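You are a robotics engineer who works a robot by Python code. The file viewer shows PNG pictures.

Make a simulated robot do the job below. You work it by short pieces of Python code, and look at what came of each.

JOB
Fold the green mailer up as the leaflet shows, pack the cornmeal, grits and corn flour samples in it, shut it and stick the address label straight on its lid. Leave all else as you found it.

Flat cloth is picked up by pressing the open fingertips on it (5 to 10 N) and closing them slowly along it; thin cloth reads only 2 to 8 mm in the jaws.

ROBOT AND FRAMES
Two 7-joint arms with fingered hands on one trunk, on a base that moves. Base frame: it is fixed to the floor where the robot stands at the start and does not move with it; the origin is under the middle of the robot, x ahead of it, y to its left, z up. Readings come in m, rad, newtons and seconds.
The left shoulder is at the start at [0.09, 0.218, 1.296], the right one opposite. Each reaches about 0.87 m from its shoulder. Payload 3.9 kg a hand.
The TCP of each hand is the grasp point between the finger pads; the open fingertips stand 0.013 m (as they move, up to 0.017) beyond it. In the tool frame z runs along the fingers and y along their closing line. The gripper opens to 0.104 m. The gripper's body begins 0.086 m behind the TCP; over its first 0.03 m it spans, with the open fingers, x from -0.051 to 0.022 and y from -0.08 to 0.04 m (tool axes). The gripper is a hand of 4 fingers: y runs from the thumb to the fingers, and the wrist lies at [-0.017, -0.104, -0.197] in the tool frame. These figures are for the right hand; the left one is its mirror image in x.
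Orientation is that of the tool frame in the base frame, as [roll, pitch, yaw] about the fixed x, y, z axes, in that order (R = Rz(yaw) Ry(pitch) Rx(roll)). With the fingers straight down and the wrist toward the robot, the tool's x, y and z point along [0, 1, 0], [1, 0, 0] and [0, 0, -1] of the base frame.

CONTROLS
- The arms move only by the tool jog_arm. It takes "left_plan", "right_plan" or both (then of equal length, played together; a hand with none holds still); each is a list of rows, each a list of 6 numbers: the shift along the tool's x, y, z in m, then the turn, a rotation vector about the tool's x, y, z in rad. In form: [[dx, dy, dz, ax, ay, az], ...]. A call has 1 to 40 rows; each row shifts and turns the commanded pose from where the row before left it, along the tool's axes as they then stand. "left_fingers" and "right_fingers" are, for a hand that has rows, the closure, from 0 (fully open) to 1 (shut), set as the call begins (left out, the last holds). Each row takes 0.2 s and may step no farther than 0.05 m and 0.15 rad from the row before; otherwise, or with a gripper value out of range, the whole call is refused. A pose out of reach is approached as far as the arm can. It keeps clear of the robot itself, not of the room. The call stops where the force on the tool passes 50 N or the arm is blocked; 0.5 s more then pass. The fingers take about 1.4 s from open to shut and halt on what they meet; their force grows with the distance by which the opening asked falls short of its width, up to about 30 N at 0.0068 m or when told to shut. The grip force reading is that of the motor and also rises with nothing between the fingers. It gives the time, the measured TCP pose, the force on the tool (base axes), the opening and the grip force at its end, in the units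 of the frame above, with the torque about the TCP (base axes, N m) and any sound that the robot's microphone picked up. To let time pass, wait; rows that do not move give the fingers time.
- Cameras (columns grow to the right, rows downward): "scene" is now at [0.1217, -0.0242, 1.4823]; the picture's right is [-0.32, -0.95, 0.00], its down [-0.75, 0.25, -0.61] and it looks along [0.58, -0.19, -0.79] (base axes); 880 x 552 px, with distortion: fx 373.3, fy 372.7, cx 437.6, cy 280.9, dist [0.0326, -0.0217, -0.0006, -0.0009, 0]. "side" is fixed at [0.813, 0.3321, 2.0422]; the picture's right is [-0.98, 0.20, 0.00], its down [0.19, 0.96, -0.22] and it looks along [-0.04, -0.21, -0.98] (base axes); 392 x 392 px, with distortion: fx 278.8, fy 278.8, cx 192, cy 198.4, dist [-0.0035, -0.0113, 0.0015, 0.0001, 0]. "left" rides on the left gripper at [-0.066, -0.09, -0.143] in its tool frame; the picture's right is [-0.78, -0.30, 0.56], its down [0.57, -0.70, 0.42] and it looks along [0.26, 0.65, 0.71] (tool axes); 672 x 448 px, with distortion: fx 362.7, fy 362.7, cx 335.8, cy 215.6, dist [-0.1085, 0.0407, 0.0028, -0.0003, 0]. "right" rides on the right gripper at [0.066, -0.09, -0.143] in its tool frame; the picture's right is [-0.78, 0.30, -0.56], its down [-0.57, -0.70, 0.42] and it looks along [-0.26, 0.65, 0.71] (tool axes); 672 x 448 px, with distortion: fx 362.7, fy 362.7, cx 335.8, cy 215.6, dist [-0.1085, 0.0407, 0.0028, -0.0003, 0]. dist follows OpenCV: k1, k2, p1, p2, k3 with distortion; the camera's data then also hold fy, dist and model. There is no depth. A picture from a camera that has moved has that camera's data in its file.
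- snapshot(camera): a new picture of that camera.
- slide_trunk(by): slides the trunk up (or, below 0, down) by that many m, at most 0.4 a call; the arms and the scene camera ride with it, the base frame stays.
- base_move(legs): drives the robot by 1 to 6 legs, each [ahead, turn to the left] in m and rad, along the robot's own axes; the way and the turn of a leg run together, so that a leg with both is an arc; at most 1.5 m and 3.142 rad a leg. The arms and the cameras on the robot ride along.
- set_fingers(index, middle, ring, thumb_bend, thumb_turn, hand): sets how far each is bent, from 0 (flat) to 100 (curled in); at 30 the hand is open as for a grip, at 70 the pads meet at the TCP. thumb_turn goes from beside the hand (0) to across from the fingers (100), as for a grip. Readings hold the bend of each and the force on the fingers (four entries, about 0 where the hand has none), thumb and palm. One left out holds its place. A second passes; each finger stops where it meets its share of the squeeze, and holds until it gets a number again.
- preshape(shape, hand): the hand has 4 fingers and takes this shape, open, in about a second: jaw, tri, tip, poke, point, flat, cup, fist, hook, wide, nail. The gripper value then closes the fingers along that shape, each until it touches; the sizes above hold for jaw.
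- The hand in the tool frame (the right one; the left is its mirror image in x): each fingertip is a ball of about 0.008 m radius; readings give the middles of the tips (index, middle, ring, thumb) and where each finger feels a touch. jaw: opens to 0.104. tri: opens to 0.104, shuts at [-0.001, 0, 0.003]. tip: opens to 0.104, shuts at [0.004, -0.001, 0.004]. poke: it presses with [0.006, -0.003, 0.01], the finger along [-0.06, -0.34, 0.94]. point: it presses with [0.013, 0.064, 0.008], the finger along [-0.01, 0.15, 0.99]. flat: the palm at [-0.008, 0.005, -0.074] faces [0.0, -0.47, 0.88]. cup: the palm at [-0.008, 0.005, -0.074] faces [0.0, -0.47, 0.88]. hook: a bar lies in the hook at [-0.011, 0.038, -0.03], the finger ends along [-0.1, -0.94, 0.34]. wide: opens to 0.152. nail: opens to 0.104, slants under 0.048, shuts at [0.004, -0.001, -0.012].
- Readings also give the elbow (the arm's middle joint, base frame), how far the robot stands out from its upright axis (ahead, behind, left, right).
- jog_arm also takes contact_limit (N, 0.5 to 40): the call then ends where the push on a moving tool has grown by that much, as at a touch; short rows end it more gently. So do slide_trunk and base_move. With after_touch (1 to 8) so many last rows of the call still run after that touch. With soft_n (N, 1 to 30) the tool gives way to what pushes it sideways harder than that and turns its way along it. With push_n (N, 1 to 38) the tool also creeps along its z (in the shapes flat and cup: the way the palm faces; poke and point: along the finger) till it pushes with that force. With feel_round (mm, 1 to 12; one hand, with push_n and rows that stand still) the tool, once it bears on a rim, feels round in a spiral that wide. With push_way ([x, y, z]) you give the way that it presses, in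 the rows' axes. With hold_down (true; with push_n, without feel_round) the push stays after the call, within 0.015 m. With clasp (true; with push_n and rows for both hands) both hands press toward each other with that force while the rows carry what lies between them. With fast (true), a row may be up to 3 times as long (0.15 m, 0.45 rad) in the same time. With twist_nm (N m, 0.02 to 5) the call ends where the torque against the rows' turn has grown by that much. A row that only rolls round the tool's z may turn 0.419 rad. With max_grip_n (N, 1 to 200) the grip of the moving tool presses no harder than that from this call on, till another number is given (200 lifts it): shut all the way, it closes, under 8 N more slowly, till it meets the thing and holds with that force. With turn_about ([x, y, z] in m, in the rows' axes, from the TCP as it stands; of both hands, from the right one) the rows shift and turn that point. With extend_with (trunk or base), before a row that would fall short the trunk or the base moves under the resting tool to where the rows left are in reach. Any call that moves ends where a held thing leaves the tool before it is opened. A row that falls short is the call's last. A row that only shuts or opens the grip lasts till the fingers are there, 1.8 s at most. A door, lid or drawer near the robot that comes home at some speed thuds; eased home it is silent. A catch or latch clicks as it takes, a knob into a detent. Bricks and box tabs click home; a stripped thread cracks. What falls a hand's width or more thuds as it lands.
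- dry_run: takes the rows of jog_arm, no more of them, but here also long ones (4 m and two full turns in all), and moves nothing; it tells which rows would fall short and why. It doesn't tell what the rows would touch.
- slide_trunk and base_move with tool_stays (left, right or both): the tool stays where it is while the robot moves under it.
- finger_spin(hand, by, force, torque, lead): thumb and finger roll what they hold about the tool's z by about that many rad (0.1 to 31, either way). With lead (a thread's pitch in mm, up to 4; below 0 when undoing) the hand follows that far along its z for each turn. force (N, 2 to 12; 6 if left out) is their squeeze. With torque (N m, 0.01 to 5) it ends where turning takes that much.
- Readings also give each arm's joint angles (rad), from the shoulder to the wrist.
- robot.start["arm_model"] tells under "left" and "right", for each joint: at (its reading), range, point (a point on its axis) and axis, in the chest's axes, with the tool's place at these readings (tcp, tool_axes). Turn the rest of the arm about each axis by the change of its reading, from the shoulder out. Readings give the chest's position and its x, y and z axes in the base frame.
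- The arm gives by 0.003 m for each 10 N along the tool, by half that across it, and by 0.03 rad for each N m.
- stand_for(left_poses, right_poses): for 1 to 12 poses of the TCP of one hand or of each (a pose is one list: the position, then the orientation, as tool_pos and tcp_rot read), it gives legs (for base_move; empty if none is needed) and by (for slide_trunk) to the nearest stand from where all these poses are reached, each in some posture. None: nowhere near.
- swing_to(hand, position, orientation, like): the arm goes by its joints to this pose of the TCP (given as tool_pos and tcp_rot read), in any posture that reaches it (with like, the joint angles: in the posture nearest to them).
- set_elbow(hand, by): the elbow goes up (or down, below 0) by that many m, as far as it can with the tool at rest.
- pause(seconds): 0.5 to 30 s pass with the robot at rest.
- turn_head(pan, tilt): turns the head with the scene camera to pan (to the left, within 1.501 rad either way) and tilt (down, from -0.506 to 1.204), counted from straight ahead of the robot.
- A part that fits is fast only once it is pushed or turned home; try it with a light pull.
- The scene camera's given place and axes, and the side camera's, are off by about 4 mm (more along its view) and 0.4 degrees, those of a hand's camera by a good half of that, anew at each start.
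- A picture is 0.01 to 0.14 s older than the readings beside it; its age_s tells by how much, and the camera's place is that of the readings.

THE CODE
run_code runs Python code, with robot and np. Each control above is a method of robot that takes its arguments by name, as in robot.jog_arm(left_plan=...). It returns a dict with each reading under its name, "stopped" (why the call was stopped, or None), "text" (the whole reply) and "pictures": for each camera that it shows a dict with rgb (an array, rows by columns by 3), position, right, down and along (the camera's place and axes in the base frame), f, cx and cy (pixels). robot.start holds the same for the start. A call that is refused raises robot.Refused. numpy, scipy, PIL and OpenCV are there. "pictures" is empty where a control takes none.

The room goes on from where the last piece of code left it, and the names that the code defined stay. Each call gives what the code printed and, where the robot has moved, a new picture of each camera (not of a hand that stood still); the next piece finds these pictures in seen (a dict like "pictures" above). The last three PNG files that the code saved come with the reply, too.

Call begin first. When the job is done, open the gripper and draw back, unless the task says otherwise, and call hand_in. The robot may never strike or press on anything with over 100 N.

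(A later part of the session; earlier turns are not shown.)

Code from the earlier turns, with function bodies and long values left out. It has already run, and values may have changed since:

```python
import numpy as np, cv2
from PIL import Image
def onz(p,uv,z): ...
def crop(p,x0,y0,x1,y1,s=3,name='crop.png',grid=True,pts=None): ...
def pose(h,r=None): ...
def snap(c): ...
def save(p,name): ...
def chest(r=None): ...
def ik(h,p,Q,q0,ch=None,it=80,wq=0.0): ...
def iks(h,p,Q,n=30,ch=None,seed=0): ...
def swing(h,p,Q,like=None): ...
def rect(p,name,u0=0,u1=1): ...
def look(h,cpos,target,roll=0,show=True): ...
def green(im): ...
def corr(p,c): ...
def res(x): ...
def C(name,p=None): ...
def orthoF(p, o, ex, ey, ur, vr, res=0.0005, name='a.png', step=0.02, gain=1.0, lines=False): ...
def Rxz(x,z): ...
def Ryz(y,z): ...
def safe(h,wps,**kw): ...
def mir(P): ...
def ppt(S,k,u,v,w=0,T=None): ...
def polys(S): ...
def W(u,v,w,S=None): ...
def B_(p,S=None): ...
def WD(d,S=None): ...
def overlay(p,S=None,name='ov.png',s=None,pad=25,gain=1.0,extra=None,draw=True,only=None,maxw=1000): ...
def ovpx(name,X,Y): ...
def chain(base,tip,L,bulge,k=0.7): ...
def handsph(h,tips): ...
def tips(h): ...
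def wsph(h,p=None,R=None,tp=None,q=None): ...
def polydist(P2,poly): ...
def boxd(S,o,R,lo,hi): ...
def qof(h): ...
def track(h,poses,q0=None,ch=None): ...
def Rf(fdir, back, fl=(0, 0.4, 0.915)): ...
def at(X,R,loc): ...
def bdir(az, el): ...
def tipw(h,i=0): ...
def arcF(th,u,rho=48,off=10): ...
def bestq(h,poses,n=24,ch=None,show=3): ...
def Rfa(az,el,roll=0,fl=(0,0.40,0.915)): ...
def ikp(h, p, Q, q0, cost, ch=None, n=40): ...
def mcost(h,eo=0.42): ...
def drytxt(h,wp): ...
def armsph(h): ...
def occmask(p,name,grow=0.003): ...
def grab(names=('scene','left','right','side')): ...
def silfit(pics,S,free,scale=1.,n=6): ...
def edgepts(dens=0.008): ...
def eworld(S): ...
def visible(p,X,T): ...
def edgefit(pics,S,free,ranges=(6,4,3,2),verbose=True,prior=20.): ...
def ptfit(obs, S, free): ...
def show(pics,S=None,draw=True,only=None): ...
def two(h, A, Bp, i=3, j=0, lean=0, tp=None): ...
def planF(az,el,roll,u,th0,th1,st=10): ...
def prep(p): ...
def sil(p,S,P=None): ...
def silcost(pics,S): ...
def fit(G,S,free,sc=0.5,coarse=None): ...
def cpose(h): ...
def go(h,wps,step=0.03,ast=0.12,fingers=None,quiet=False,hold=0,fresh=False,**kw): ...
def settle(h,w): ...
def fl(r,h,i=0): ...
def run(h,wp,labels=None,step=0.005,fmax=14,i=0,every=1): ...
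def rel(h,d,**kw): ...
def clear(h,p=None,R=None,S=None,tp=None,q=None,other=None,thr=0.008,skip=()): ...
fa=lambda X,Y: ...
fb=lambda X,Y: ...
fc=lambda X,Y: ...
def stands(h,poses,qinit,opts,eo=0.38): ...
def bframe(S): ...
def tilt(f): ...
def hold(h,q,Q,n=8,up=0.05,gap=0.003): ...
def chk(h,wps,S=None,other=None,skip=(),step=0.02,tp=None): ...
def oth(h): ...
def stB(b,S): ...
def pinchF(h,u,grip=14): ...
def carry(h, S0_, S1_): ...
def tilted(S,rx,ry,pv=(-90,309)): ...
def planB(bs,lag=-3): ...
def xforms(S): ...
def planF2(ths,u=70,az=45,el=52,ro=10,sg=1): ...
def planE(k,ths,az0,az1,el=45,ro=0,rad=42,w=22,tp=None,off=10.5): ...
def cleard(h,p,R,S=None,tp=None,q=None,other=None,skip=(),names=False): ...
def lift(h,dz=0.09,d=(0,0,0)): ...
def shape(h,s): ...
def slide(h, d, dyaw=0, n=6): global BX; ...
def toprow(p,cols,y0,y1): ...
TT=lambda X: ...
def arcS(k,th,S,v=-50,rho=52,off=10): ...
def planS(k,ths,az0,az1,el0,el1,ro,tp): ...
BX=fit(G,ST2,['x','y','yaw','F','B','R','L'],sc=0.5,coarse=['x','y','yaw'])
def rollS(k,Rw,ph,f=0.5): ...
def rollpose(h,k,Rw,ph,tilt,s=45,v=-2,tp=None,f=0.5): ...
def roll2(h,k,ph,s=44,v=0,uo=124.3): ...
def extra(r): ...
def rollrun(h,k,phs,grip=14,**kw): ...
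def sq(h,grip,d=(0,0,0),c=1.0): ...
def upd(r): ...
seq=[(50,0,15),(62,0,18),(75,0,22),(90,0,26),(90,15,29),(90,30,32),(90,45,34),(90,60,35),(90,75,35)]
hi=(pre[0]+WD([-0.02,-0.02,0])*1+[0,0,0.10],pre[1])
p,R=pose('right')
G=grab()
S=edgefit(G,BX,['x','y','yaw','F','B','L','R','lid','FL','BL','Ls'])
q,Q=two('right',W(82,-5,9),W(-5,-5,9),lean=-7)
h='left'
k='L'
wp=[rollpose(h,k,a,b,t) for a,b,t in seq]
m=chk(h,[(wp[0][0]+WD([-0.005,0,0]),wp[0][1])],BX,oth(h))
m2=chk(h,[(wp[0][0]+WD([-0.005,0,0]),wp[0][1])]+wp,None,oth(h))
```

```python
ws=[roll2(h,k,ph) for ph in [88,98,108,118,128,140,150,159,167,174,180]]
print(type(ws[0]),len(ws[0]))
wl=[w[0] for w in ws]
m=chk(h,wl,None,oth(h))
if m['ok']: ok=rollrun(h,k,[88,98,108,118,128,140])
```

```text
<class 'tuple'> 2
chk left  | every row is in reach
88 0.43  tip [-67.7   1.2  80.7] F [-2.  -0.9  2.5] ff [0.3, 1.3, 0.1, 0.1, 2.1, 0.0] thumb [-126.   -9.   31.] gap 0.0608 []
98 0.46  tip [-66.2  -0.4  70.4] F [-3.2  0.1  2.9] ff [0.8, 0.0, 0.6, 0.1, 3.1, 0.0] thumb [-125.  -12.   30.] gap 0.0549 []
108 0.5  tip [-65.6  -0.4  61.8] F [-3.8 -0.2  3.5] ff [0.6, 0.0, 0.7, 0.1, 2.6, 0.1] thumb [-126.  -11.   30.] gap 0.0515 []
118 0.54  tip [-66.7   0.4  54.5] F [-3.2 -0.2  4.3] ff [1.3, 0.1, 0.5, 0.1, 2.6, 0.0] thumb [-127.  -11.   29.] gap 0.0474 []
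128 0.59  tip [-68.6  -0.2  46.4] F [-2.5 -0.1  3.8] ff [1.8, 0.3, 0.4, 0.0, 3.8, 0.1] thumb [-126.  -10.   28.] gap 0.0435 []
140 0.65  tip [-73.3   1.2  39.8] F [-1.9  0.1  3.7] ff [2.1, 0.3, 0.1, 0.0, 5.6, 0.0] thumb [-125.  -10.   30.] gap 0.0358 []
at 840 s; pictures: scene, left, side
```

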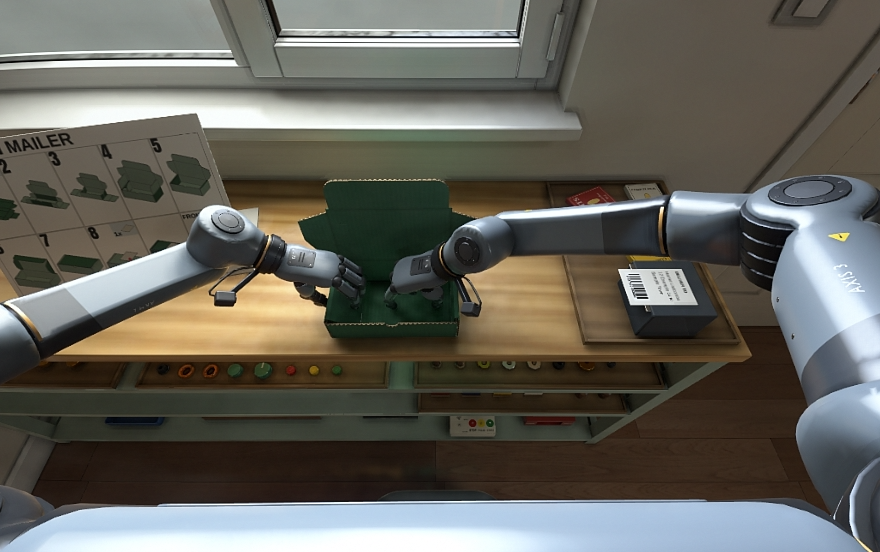

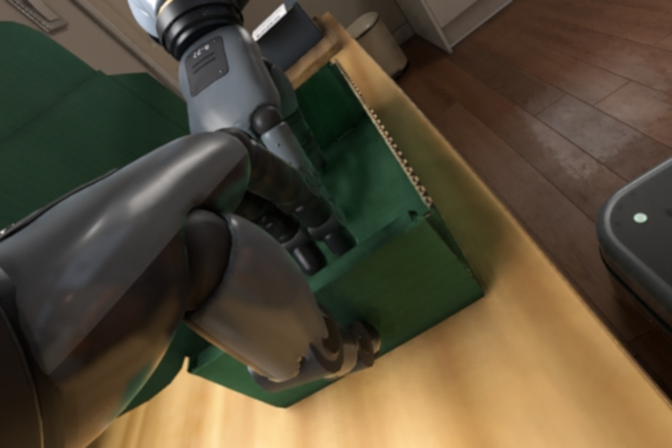

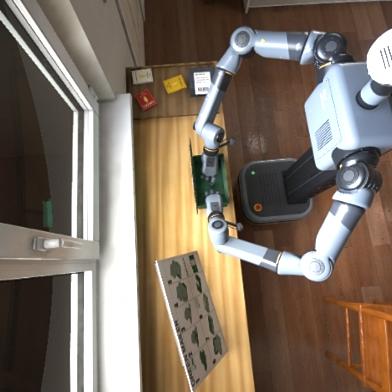

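```python
ok=rollrun(h,k,[150,159,167,174,180])
p=C('right',snap('right')); crop(p,260,0,520,200,4,'a.png')
```

```text
150 0.71  tip [-78.5  -0.1  32.5] F [-3.9 -0.3  3.9] ff [0.9, 0.0, 0.8, 0.1, 3.3, 0.0] thumb [-125.  -10.   27.] gap 0.031 []
159 0.77  tip [-83.4   0.8  27.4] F [-4.3 -0.6  4.2] ff [0.6, 0.0, 0.8, 0.0, 2.5, 0.0] thumb [-126.  -10.   26.] gap 0.0253 []
167 0.82  tip [-91.    2.9  23.8] F [-4.  -2.4  4. ] ff [5.4, 1.6, 0.9, 0.1, 11.1, 0.1] thumb [-127.   -9.   26.] gap 0.0216 []
174 0.87  tip [-92.6   0.9  23.7] F [-0.5  0.5  5. ] ff [7.8, 2.6, 0.8, 0.1, 11.1, 0.0] thumb [-126.   -8.   27.] gap 0.0216 []
180 0.91  tip [-92.4   1.2  23.2] F [ 0.8 -0.8  6.1] ff [8.7, 4.6, 0.9, 0.0, 11.4, 0.0] thumb [-126.   -8.   27.] gap 0.0216 []
at 846 s; pictures: scene, left, side, a.png
```

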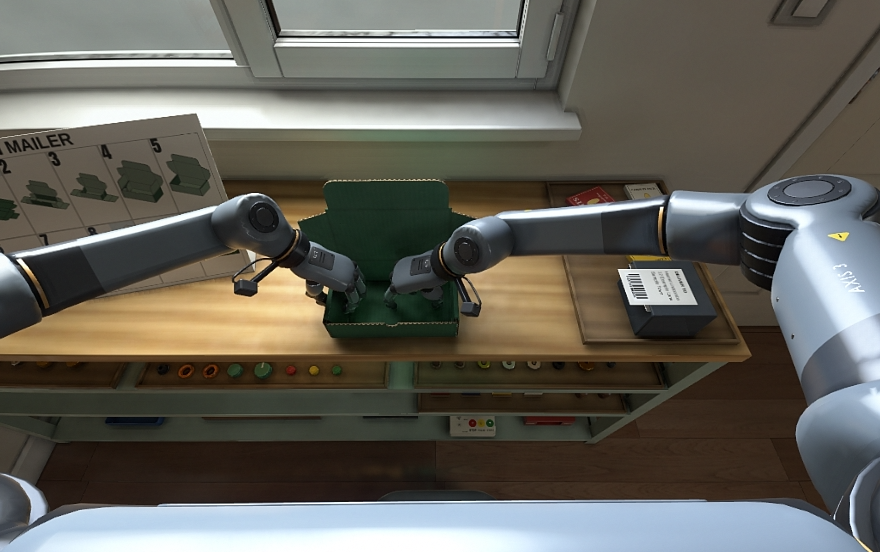

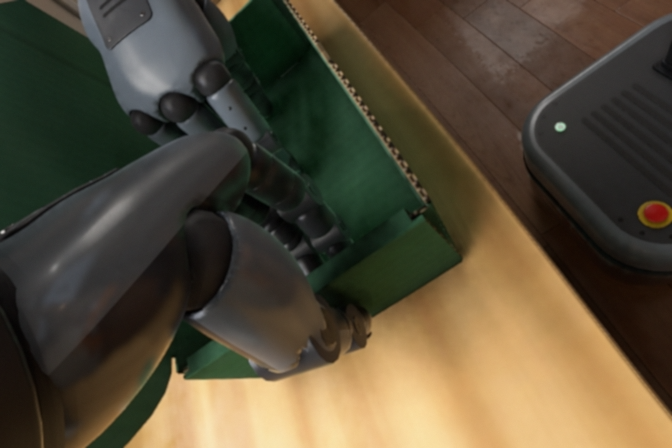

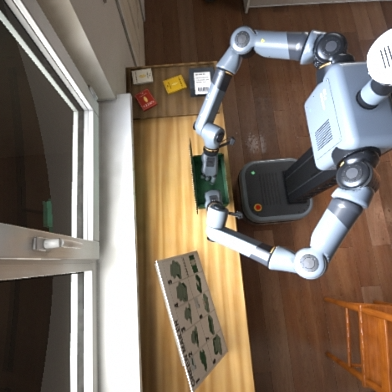

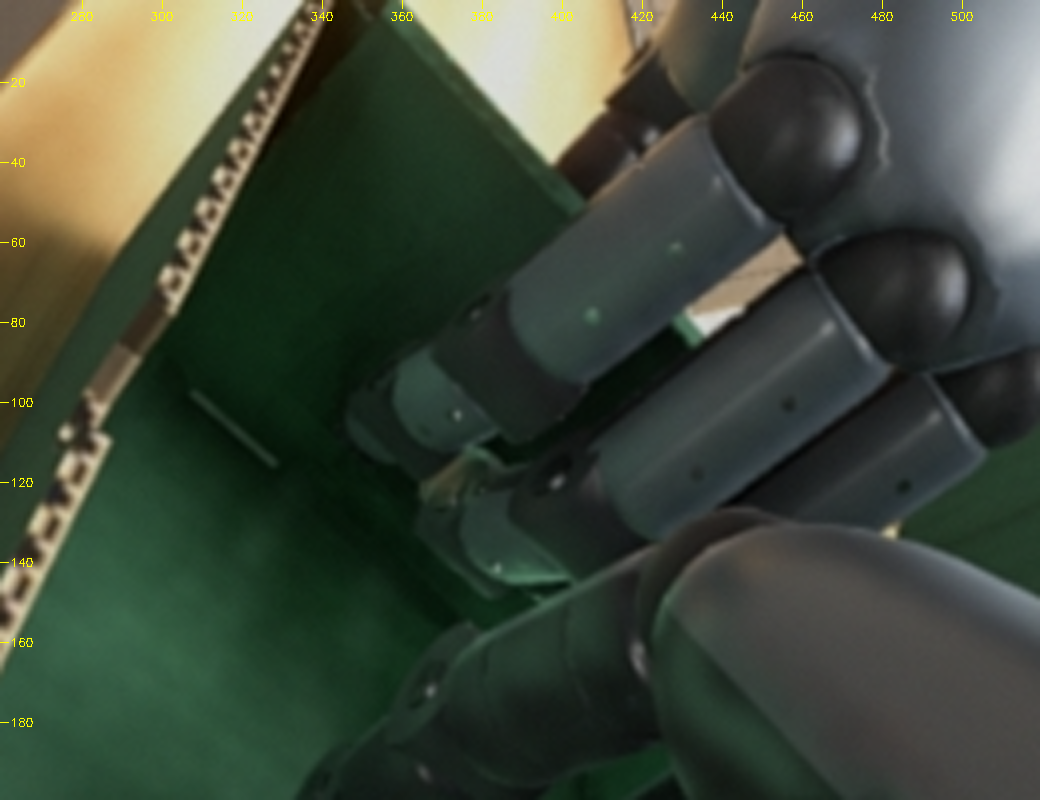

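```python
sq(h,20,(1.5,0,1.5))
sq(h,30)
p=C('right',snap('right')); crop(p,260,0,520,200,4,'a.png')
```

```text
20  tip [-93.4   1.9  24. ] F [-1.2  0.5  3.2] ff [8.8, 4.1, 1.6, 0.1, 15.2, 0.0] thumb [-124.   -9.   27.] gap 0.019 []
30  tip [-101.6    0.4   23.9] F [-5.3 -0.1  2.6] ff [11.2, 5.9, 0.6, 0.1, 24.2, 0.0] thumb [-123.   -8.   27.] gap 0.0116 []
at 849 s; pictures: scene, left, side, a.png
```

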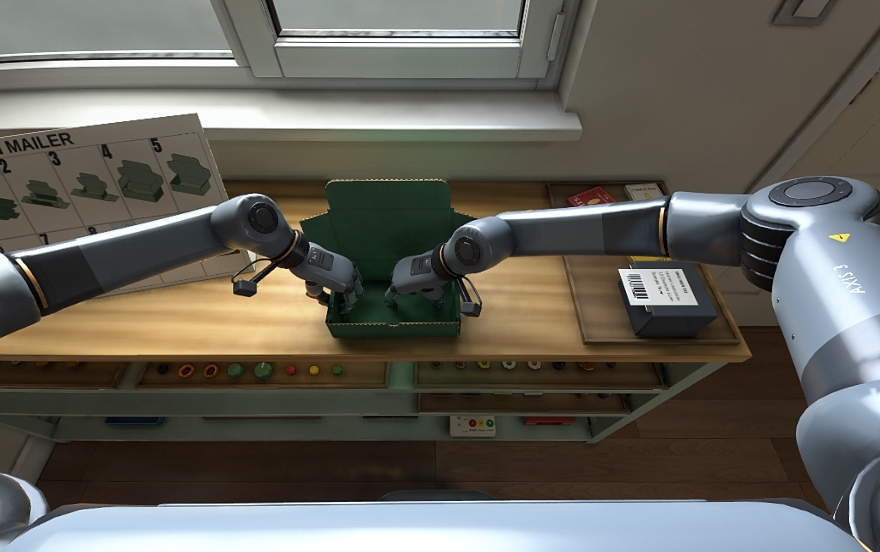

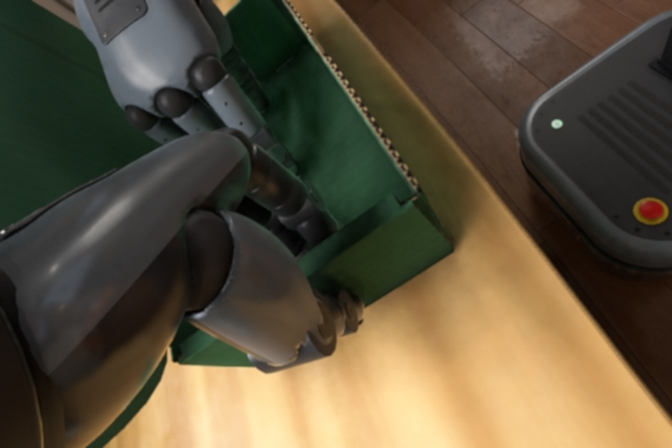

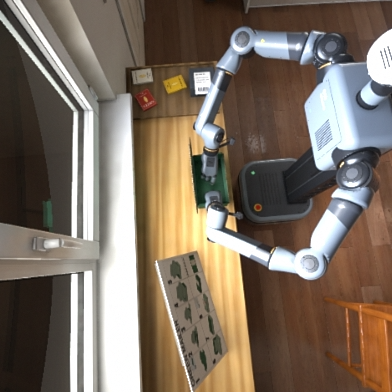

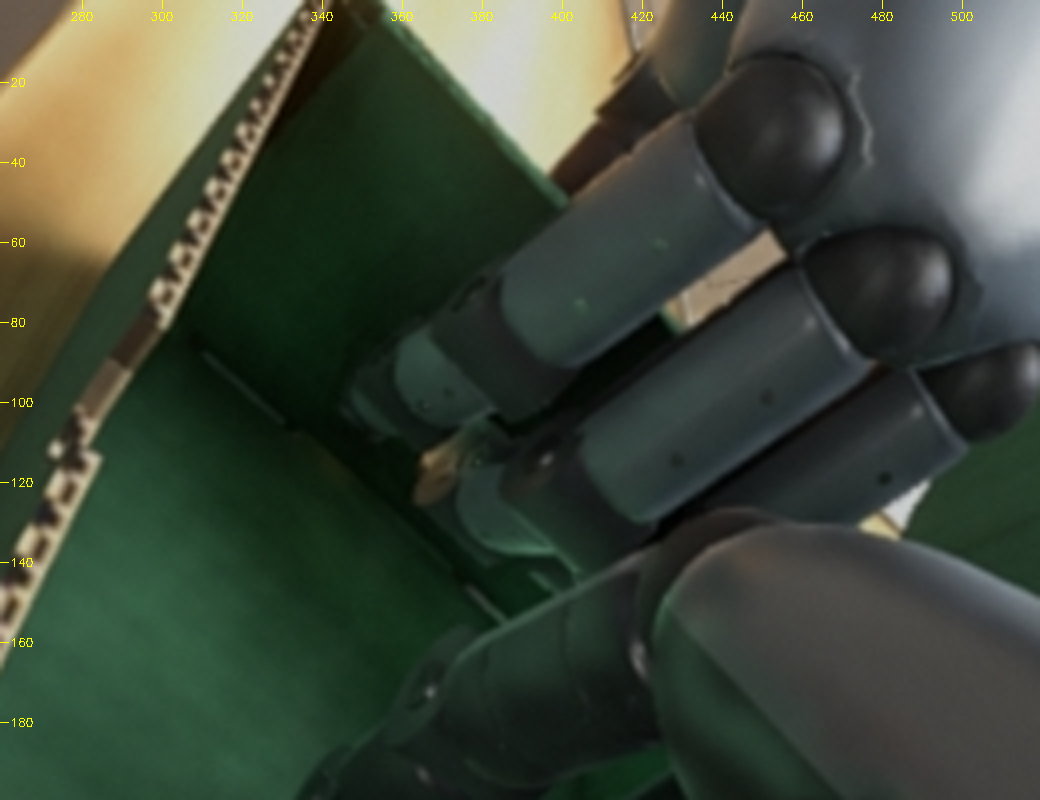

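```python
sq(h,30,(-1,0,0))
sq(h,30,(0,0,-1.5))
p=C('right',snap('right')); p2=dict(p,rgb=np.clip((p['rgb']/255.)**0.55*330,0,255).astype(np.uint8)); crop(p2,280,50,420,180,7,'a.png')
```

```text
30  tip [-101.6    0.5   24.4] F [-5.2 -1.4  3.3] ff [11.4, 6.5, 1.8, 0.0, 24.3, 0.0] thumb [-122.  -10.   28.] gap 0.0096 []
30  tip [-102.2    0.6   24.5] F [-4.4 -1.3  4.4] ff [11.5, 6.9, 1.8, 0.0, 24.7, 0.1] thumb [-122.   -9.   27.] gap 0.0101 []
at 852 s; pictures: scene, side, a.png
```

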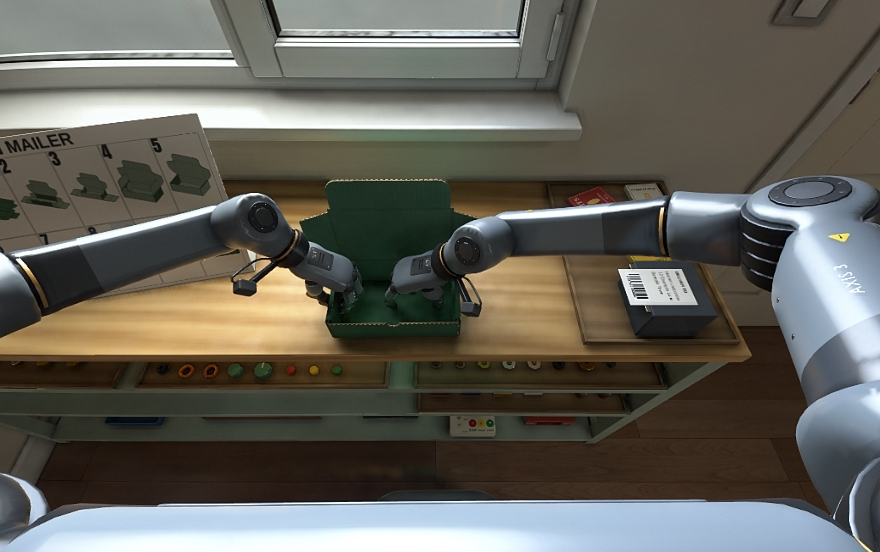

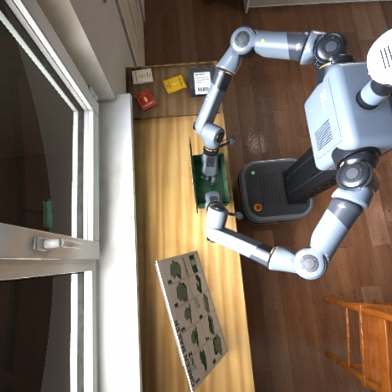

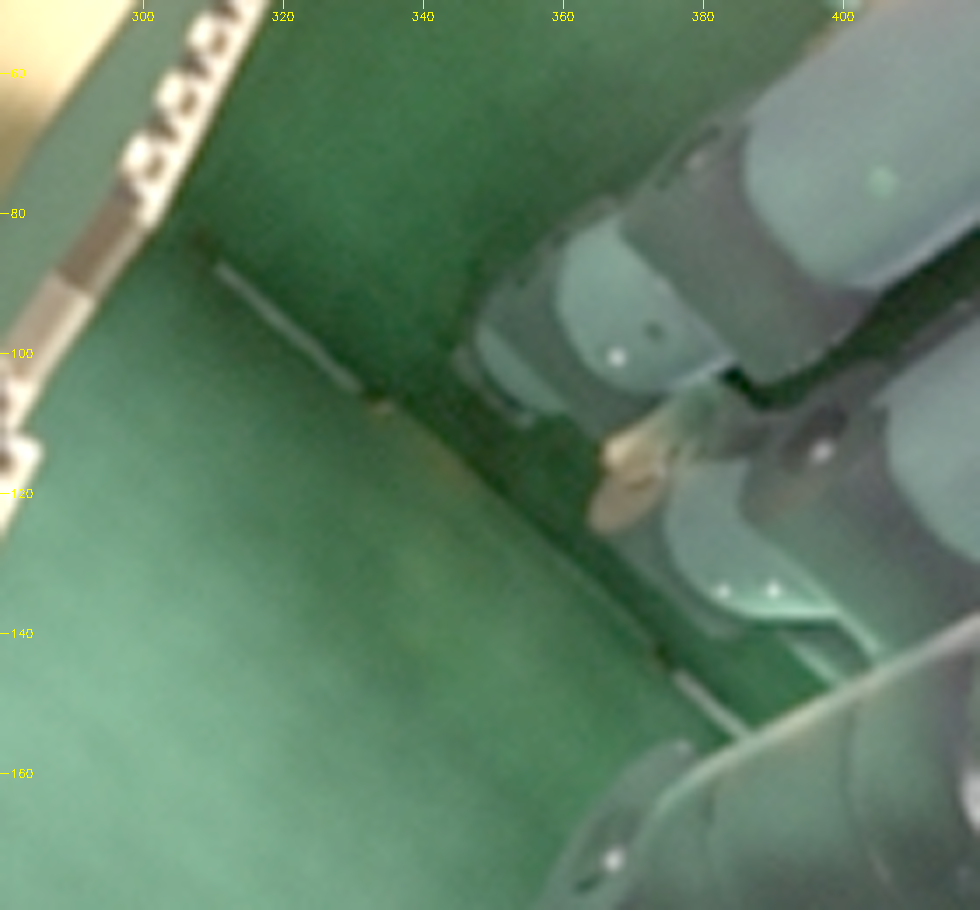

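```python
for c in (0.9,0.85,0.75,0.55):
    r=go(h,[cpose(h)],fingers=c,hold=4,quiet=True); print(c,fl(r,h,1),r['left_finger_gap'],extra(r))
p=C('right',snap('right')); p2=dict(p,rgb=np.clip((p['rgb']/255.)**0.55*330,0,255).astype(np.uint8)); crop(p2,280,50,420,180,7,'a.png')
```

```text
0.9 tip [-101.5    1.3   24.1] F [0.3 0.4 0.8] ff [1.5, 0.3, 0.1, 0.1, 1.9, 0.0] touch [[-0.0083, 0.0046, 0.0041], None, None, [-0.0006, -0.005, 0.0014]] 0.0136 []
>>> 855.6 heard: click, click
0.85 tip [-99.8   0.9  23.9] F [-0.5  0.1  0.5] ff [0.2, 0.1, 0.0, 0.1, 0.4, 0.0] touch [None, None, None, [0.0014, -0.0051, 0.0013]] 0.0148 ['heard: click, click']
>>> 857.2 heard: click, click
0.75 tip [-93.2   0.5  21.3] F [-0.1 -0.2  0.1] ff [0.0, 0.1, 0.0, 0.0, 0.0, 0.0] touch None 0.0274 ['heard: click, click']
0.55 tip [-82.6   1.1  19.7] F [-0.2  0.1 -0.1] ff [0.0, 0.0, 0.0, 0.1, 0.0, 0.0] touch None 0.0461 []
at 859 s; pictures: scene, left, side, a.png
```

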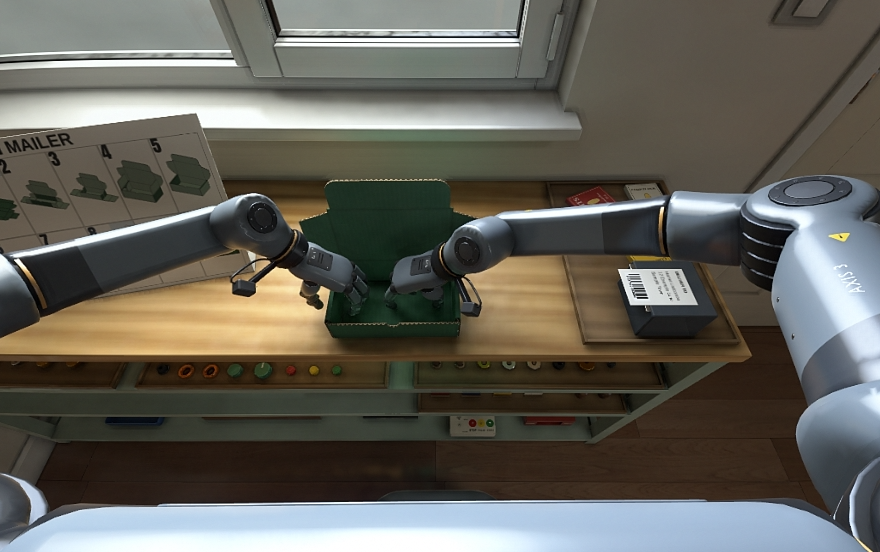

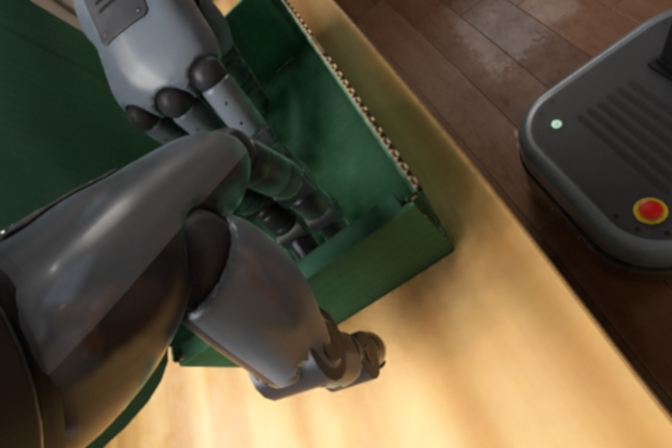

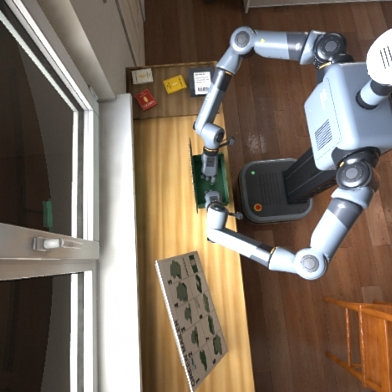

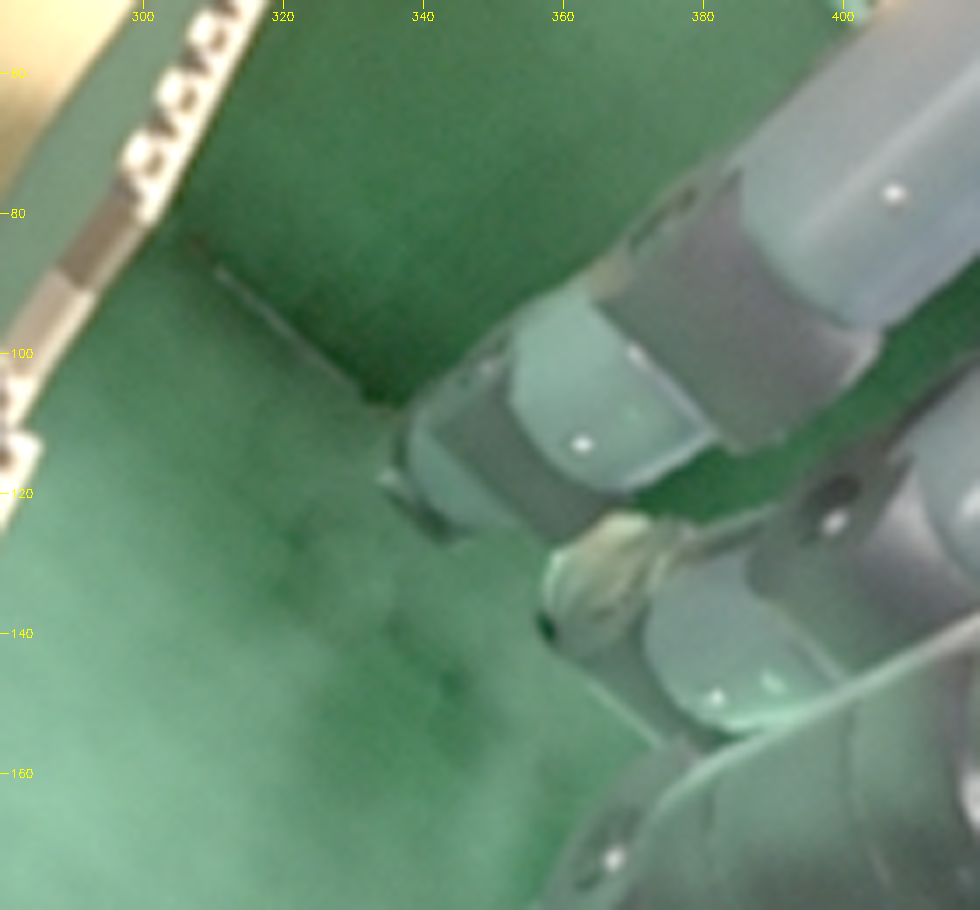

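```python
BX.update(L=89,Ls=90,Li=90)
p,R=pose(h)
r=go(h,[(p+[0,0,0.09]+WD([-0.004,0,0]),R)],step=0.01,quiet=True,fresh=True,contact_limit=4); print(r['stopped'])
p=C('right',snap('right')); p2=dict(p,rgb=np.clip((p['rgb']/255.)**0.55*330,0,255).astype(np.uint8)); crop(p2,280,50,420,180,7,'a.png')
```

```text
None
at 863 s; pictures: scene, left, side, a.png
```

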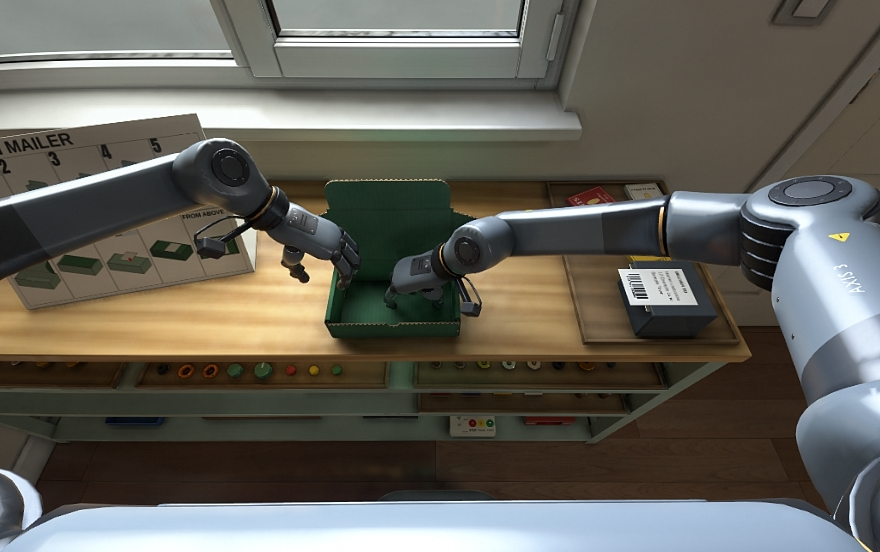

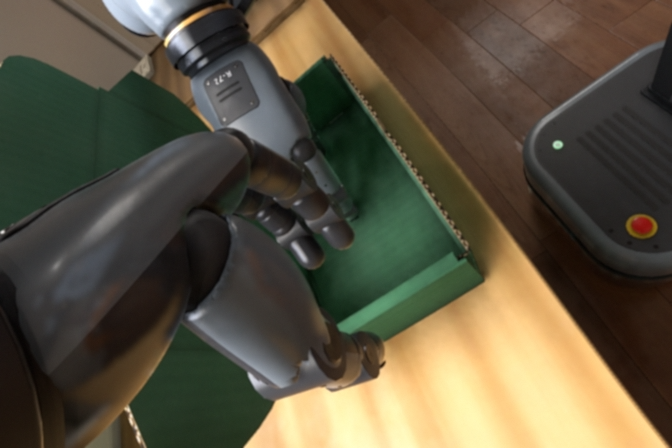

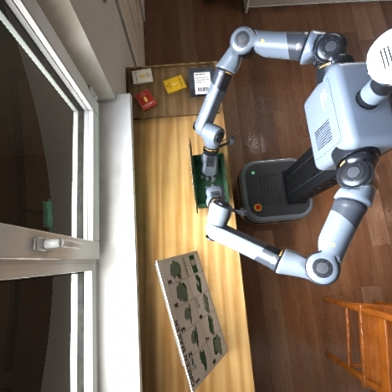

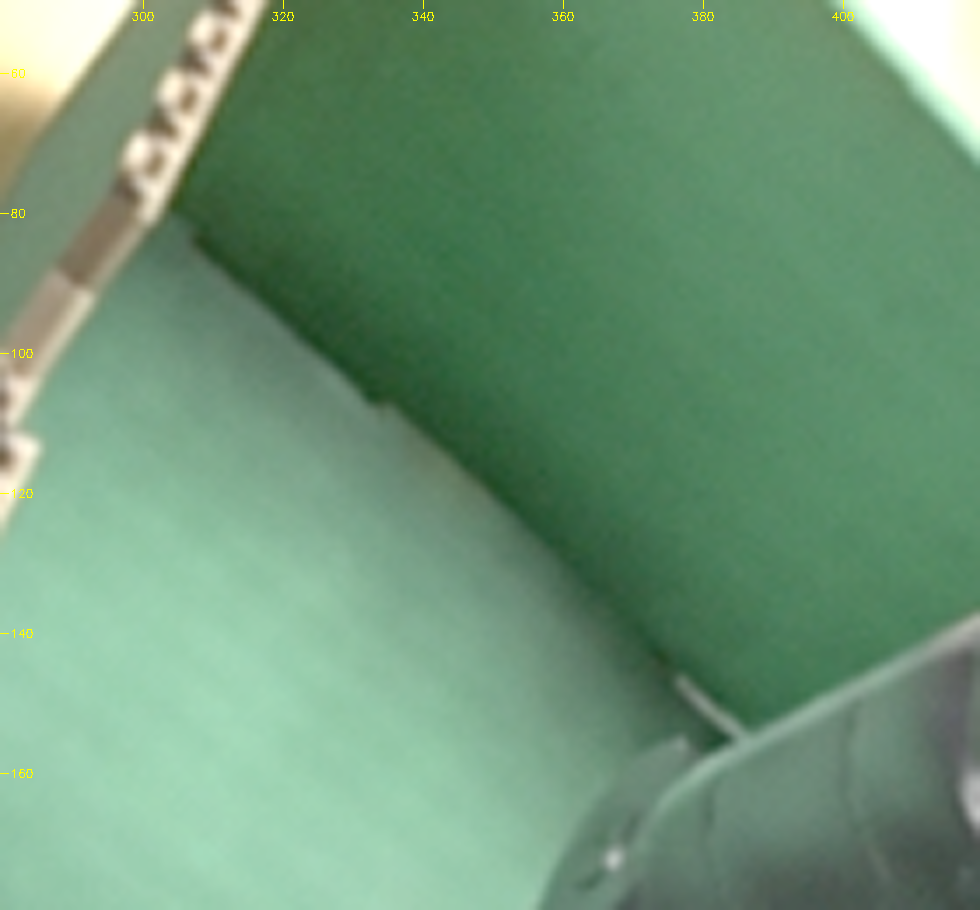

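```python
G=grab(); S=edgefit(G,BX,['x','y','yaw','F','B','L','R','lid']); 
p=G[2]
for uv in [(307,84),(310.5,87.5),(331,105),(334,107.5),(373,143),(376.5,146.5),(386,155)]:
    print(uv,B_(onz(p,uv,BX['z']+0.0015),S).round(1))
BX.update({k_:S[k_] for k_ in ['x','y','yaw']})
def gam(p,g=0.55,a=330): return dict(p,rgb=np.clip((p['rgb']/255.)**g*a,0,255).astype(np.uint8))
crop(gam(G[1]),260,60,400,200,7,'a.png')
crop(gam(G[0]),310,250,470,345,6,'b.png')
```

```text
x=0.6635(0.1) y=0.0060(0.1) yaw=-5.9(0.0) F=86.9(0.1) B=87.2(0.4) L=90.4(0.2) R=90.1(0.2) lid=-0.3(0.6)
(307, 84) [-106.8  -46.8    1.5]
(310.5, 87.5) [-106.4  -43.4    1.5]
(331, 105) [-107.   -23.9    1.5]
(334, 107.5) [-107.1  -21.     1.5]
(373, 143) [-106.5   20.5    1.5]
(376.5, 146.5) [-106.2   24.5    1.5]
(386, 155) [-106.3   35.5    1.5]
at 863 s; pictures: a.png, b.png
```

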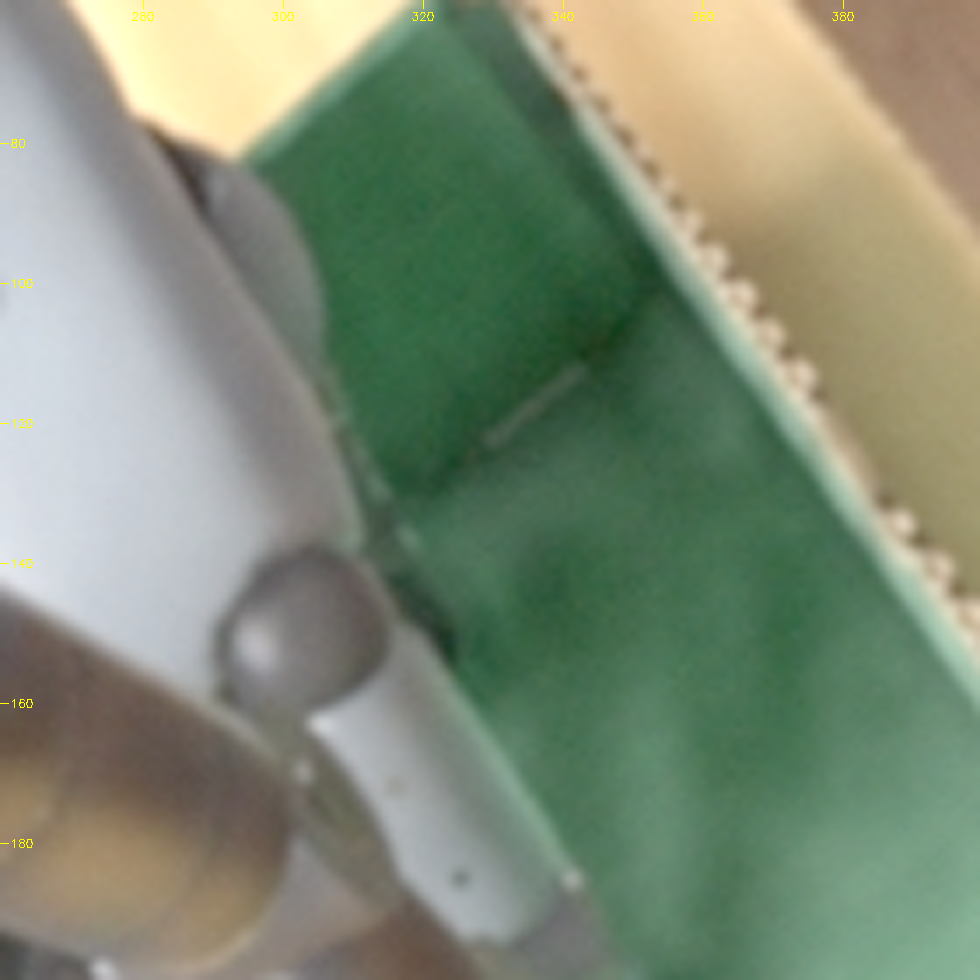

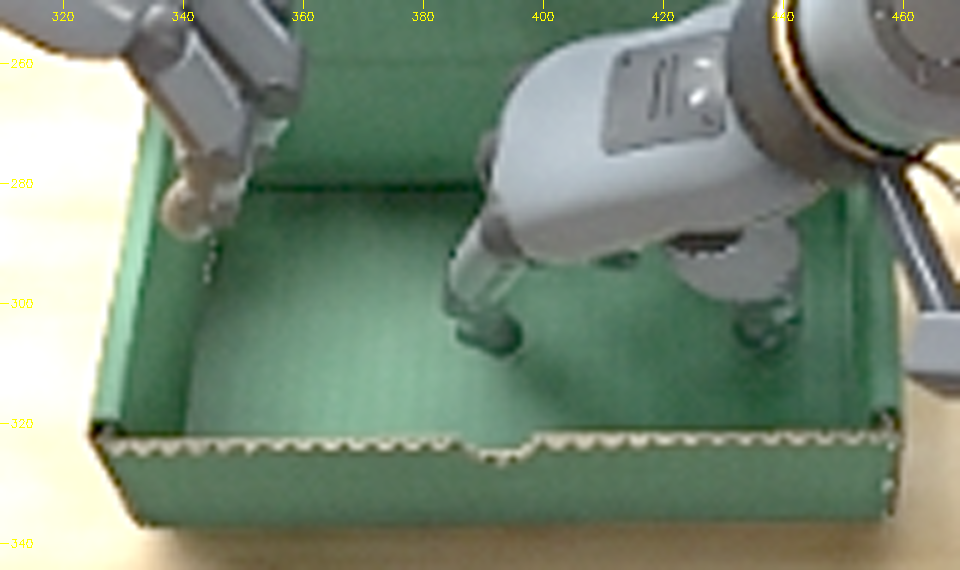

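```python
def tabview(name='a.png',h='right',box=(280,50,420,180)):
    p=C(h,snap(h)); crop(gam(p),*box,7,name); return p
def pinchW(h,k,v=0,w=16,lean=0):
    su=1 if k=='R' else -1
    y=WD([-su,0,0]); z=WD([0,np.sin(np.radians(lean)),-np.cos(np.radians(lean))])
    R=Ryz(y,z); return at(W(su*112,v,w),R,(0,0,0.004))
w=pinchW('left','L',v=2,w=17,lean=6)
m=chk('left',[(w[0]+[0,0,0.08],w[1]),w],BX,oth('left'))
if m['ok']:
    go('left',[(w[0]+[0,0,0.08],w[1]),w],step=0.015,quiet=True); settle('left',w)
    r=go('left',[w],fingers=0.85,hold=5,quiet=True); print(fl(r,'left',1),B_(tipw('left',3)))
    sq('left',20)
    tabview('a.png')
    for i in range(3): sq('left',20,(0,0,1))
    tabview('b.png')
```

```text
chk left base/idxT:7 | every row is in reach
tip [-97.7  13.1  19.8] F [-0.  0. -0.] ff [0.0, 0.0, 0.1, 0.0, 0.0, 0.0] touch None [-131.3746    2.1194   19.6157]
20  tip [-102.3   11.9   18.8] F [2.1 0.1 0.2] ff [9.8, 6.5, 2.1, 0.0, 15.5, 0.0] thumb [-124.    2.   20.] gap 0.0062 []
20  tip [-102.6   12.2   19.9] F [1.4 0.5 0.2] ff [9.5, 6.7, 1.9, 0.0, 16.9, 0.1] thumb [-123.    2.   20.] gap 0.006 []
20  tip [-102.6   12.2   19.9] F [ 1.2  0.2 -0.4] ff [9.4, 6.8, 1.9, 0.1, 17.0, 0.0] thumb [-123.    2.   20.] gap 0.006 []
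20  tip [-102.7   12.4   20. ] F [ 2.5 -1.  -2.4] ff [9.5, 7.2, 2.1, 0.0, 16.2, 0.0] thumb [-123.    2.   20.] gap 0.0057 []
at 875 s; pictures: scene, left, side, a.png, b.png
```

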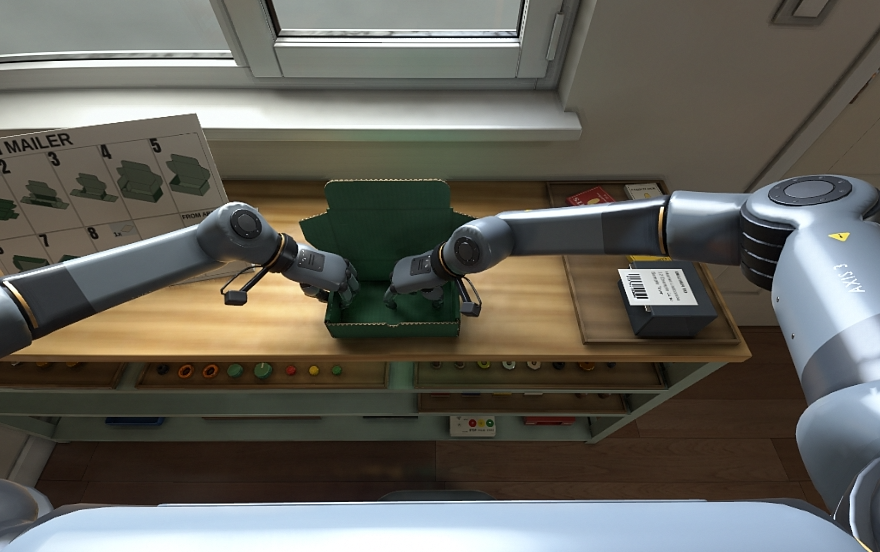

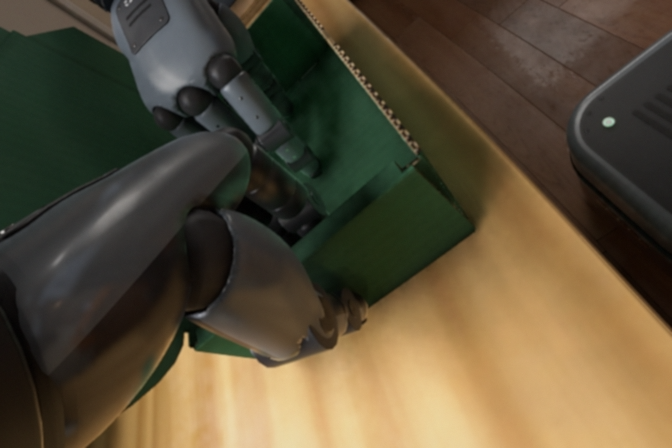

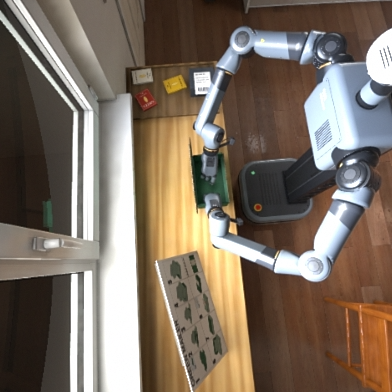

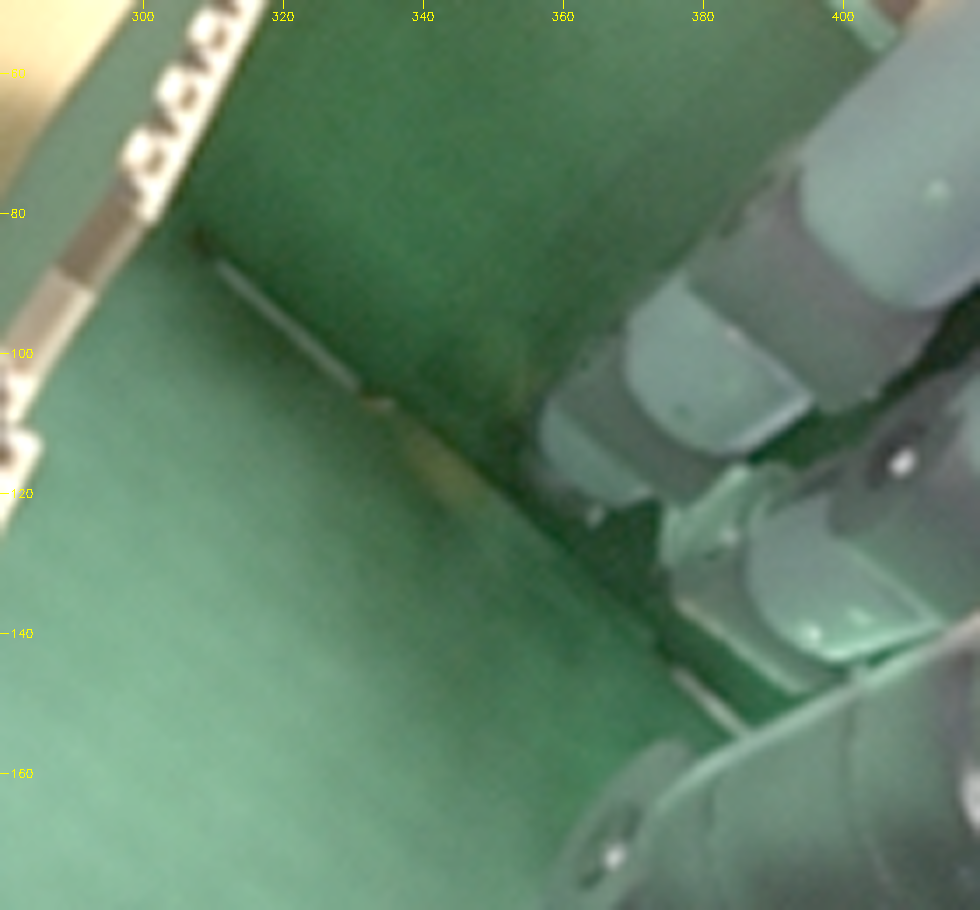

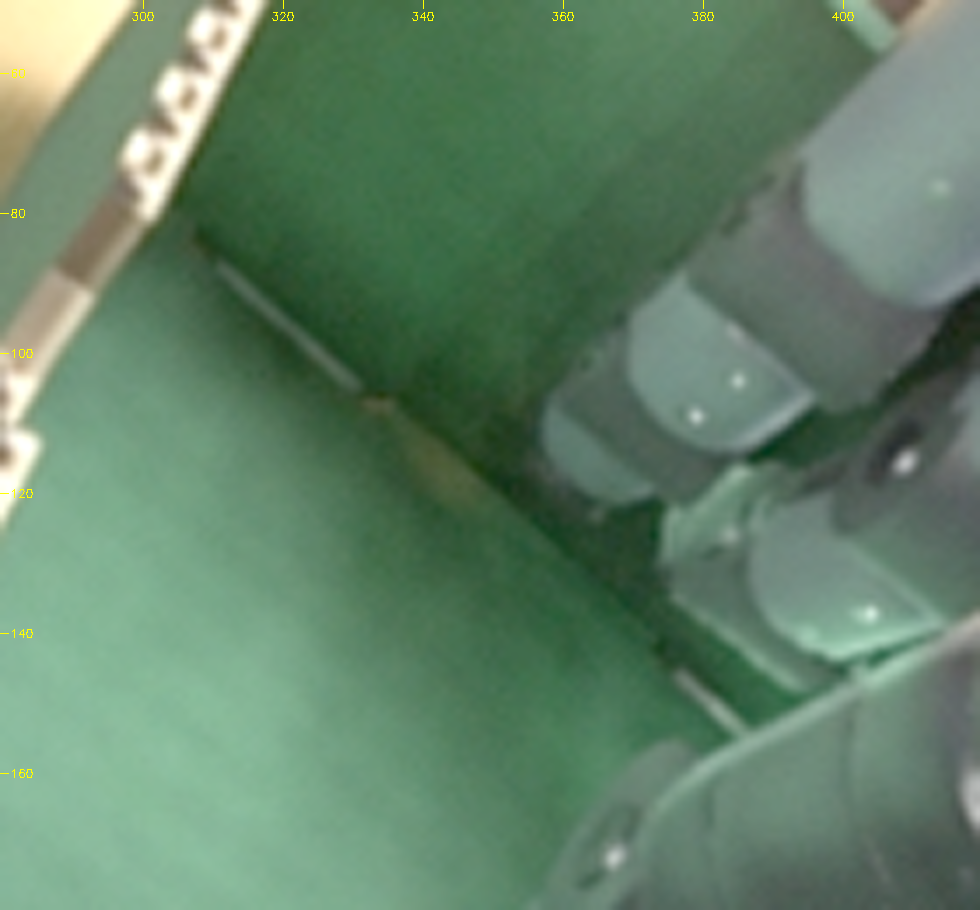

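```python
ims=[]
def tv(h='right',box=(295,70,400,165),s=4):
    p=C(h,snap(h)); return crop(gam(p),*box,s,'tmp.png',grid=False)
ims.append(tv())
for c in (0.95,0.92,0.89,0.85,0.75):
    r=go('left',[cpose('left')],fingers=c,hold=4,quiet=True); print(c,fl(r,'left',1),r['left_finger_gap'],extra(r)); ims.append(tv())
Image.fromarray(np.vstack([np.hstack(ims[:3]),np.hstack(ims[3:6])])).save('a.png')
```

```text
0.95 tip [-101.4   14.    20.5] F [ 1.8 -0.6 -2.8] ff [2.2, 1.9, 1.0, 0.0, 3.5, 0.1] touch [[-0.008, 0.0058, 0.0037], [0.0109, 0.0048, 0.0052], [0.0297, 0.0048, 0.0005], [-0.0005, -0.0053, 0.003]] 0.0054 []
0.92 tip [-100.    13.2   21.4] F [ 0.9  0.  -0.9] ff [1.3, 1.5, 0.1, 0.0, 2.4, 0.1] touch [[-0.0073, 0.0052, 0.0021], [0.0109, 0.0052, 0.004], None, [-0.0001, -0.0038, 0.0024]] 0.0085 []
0.89 tip [-99.   13.1  21.2] F [ 0.3 -0.2 -0.4] ff [0.1, 0.0, 0.0, 0.1, 0.0, 0.0] touch None 0.0111 []
0.85 tip [-96.6  12.9  20.6] F [ 0.3 -0.2  0.2] ff [0.1, 0.1, 0.0, 0.0, 0.0, 0.0] touch None 0.0161 []
0.75 tip [-92.   12.8  20.7] F [-0.2 -0.   0.1] ff [0.0, 0.0, 0.1, 0.0, 0.1, 0.0] touch None 0.0265 []
at 882 s; pictures: scene, left, side, tmp.png, a.png
```

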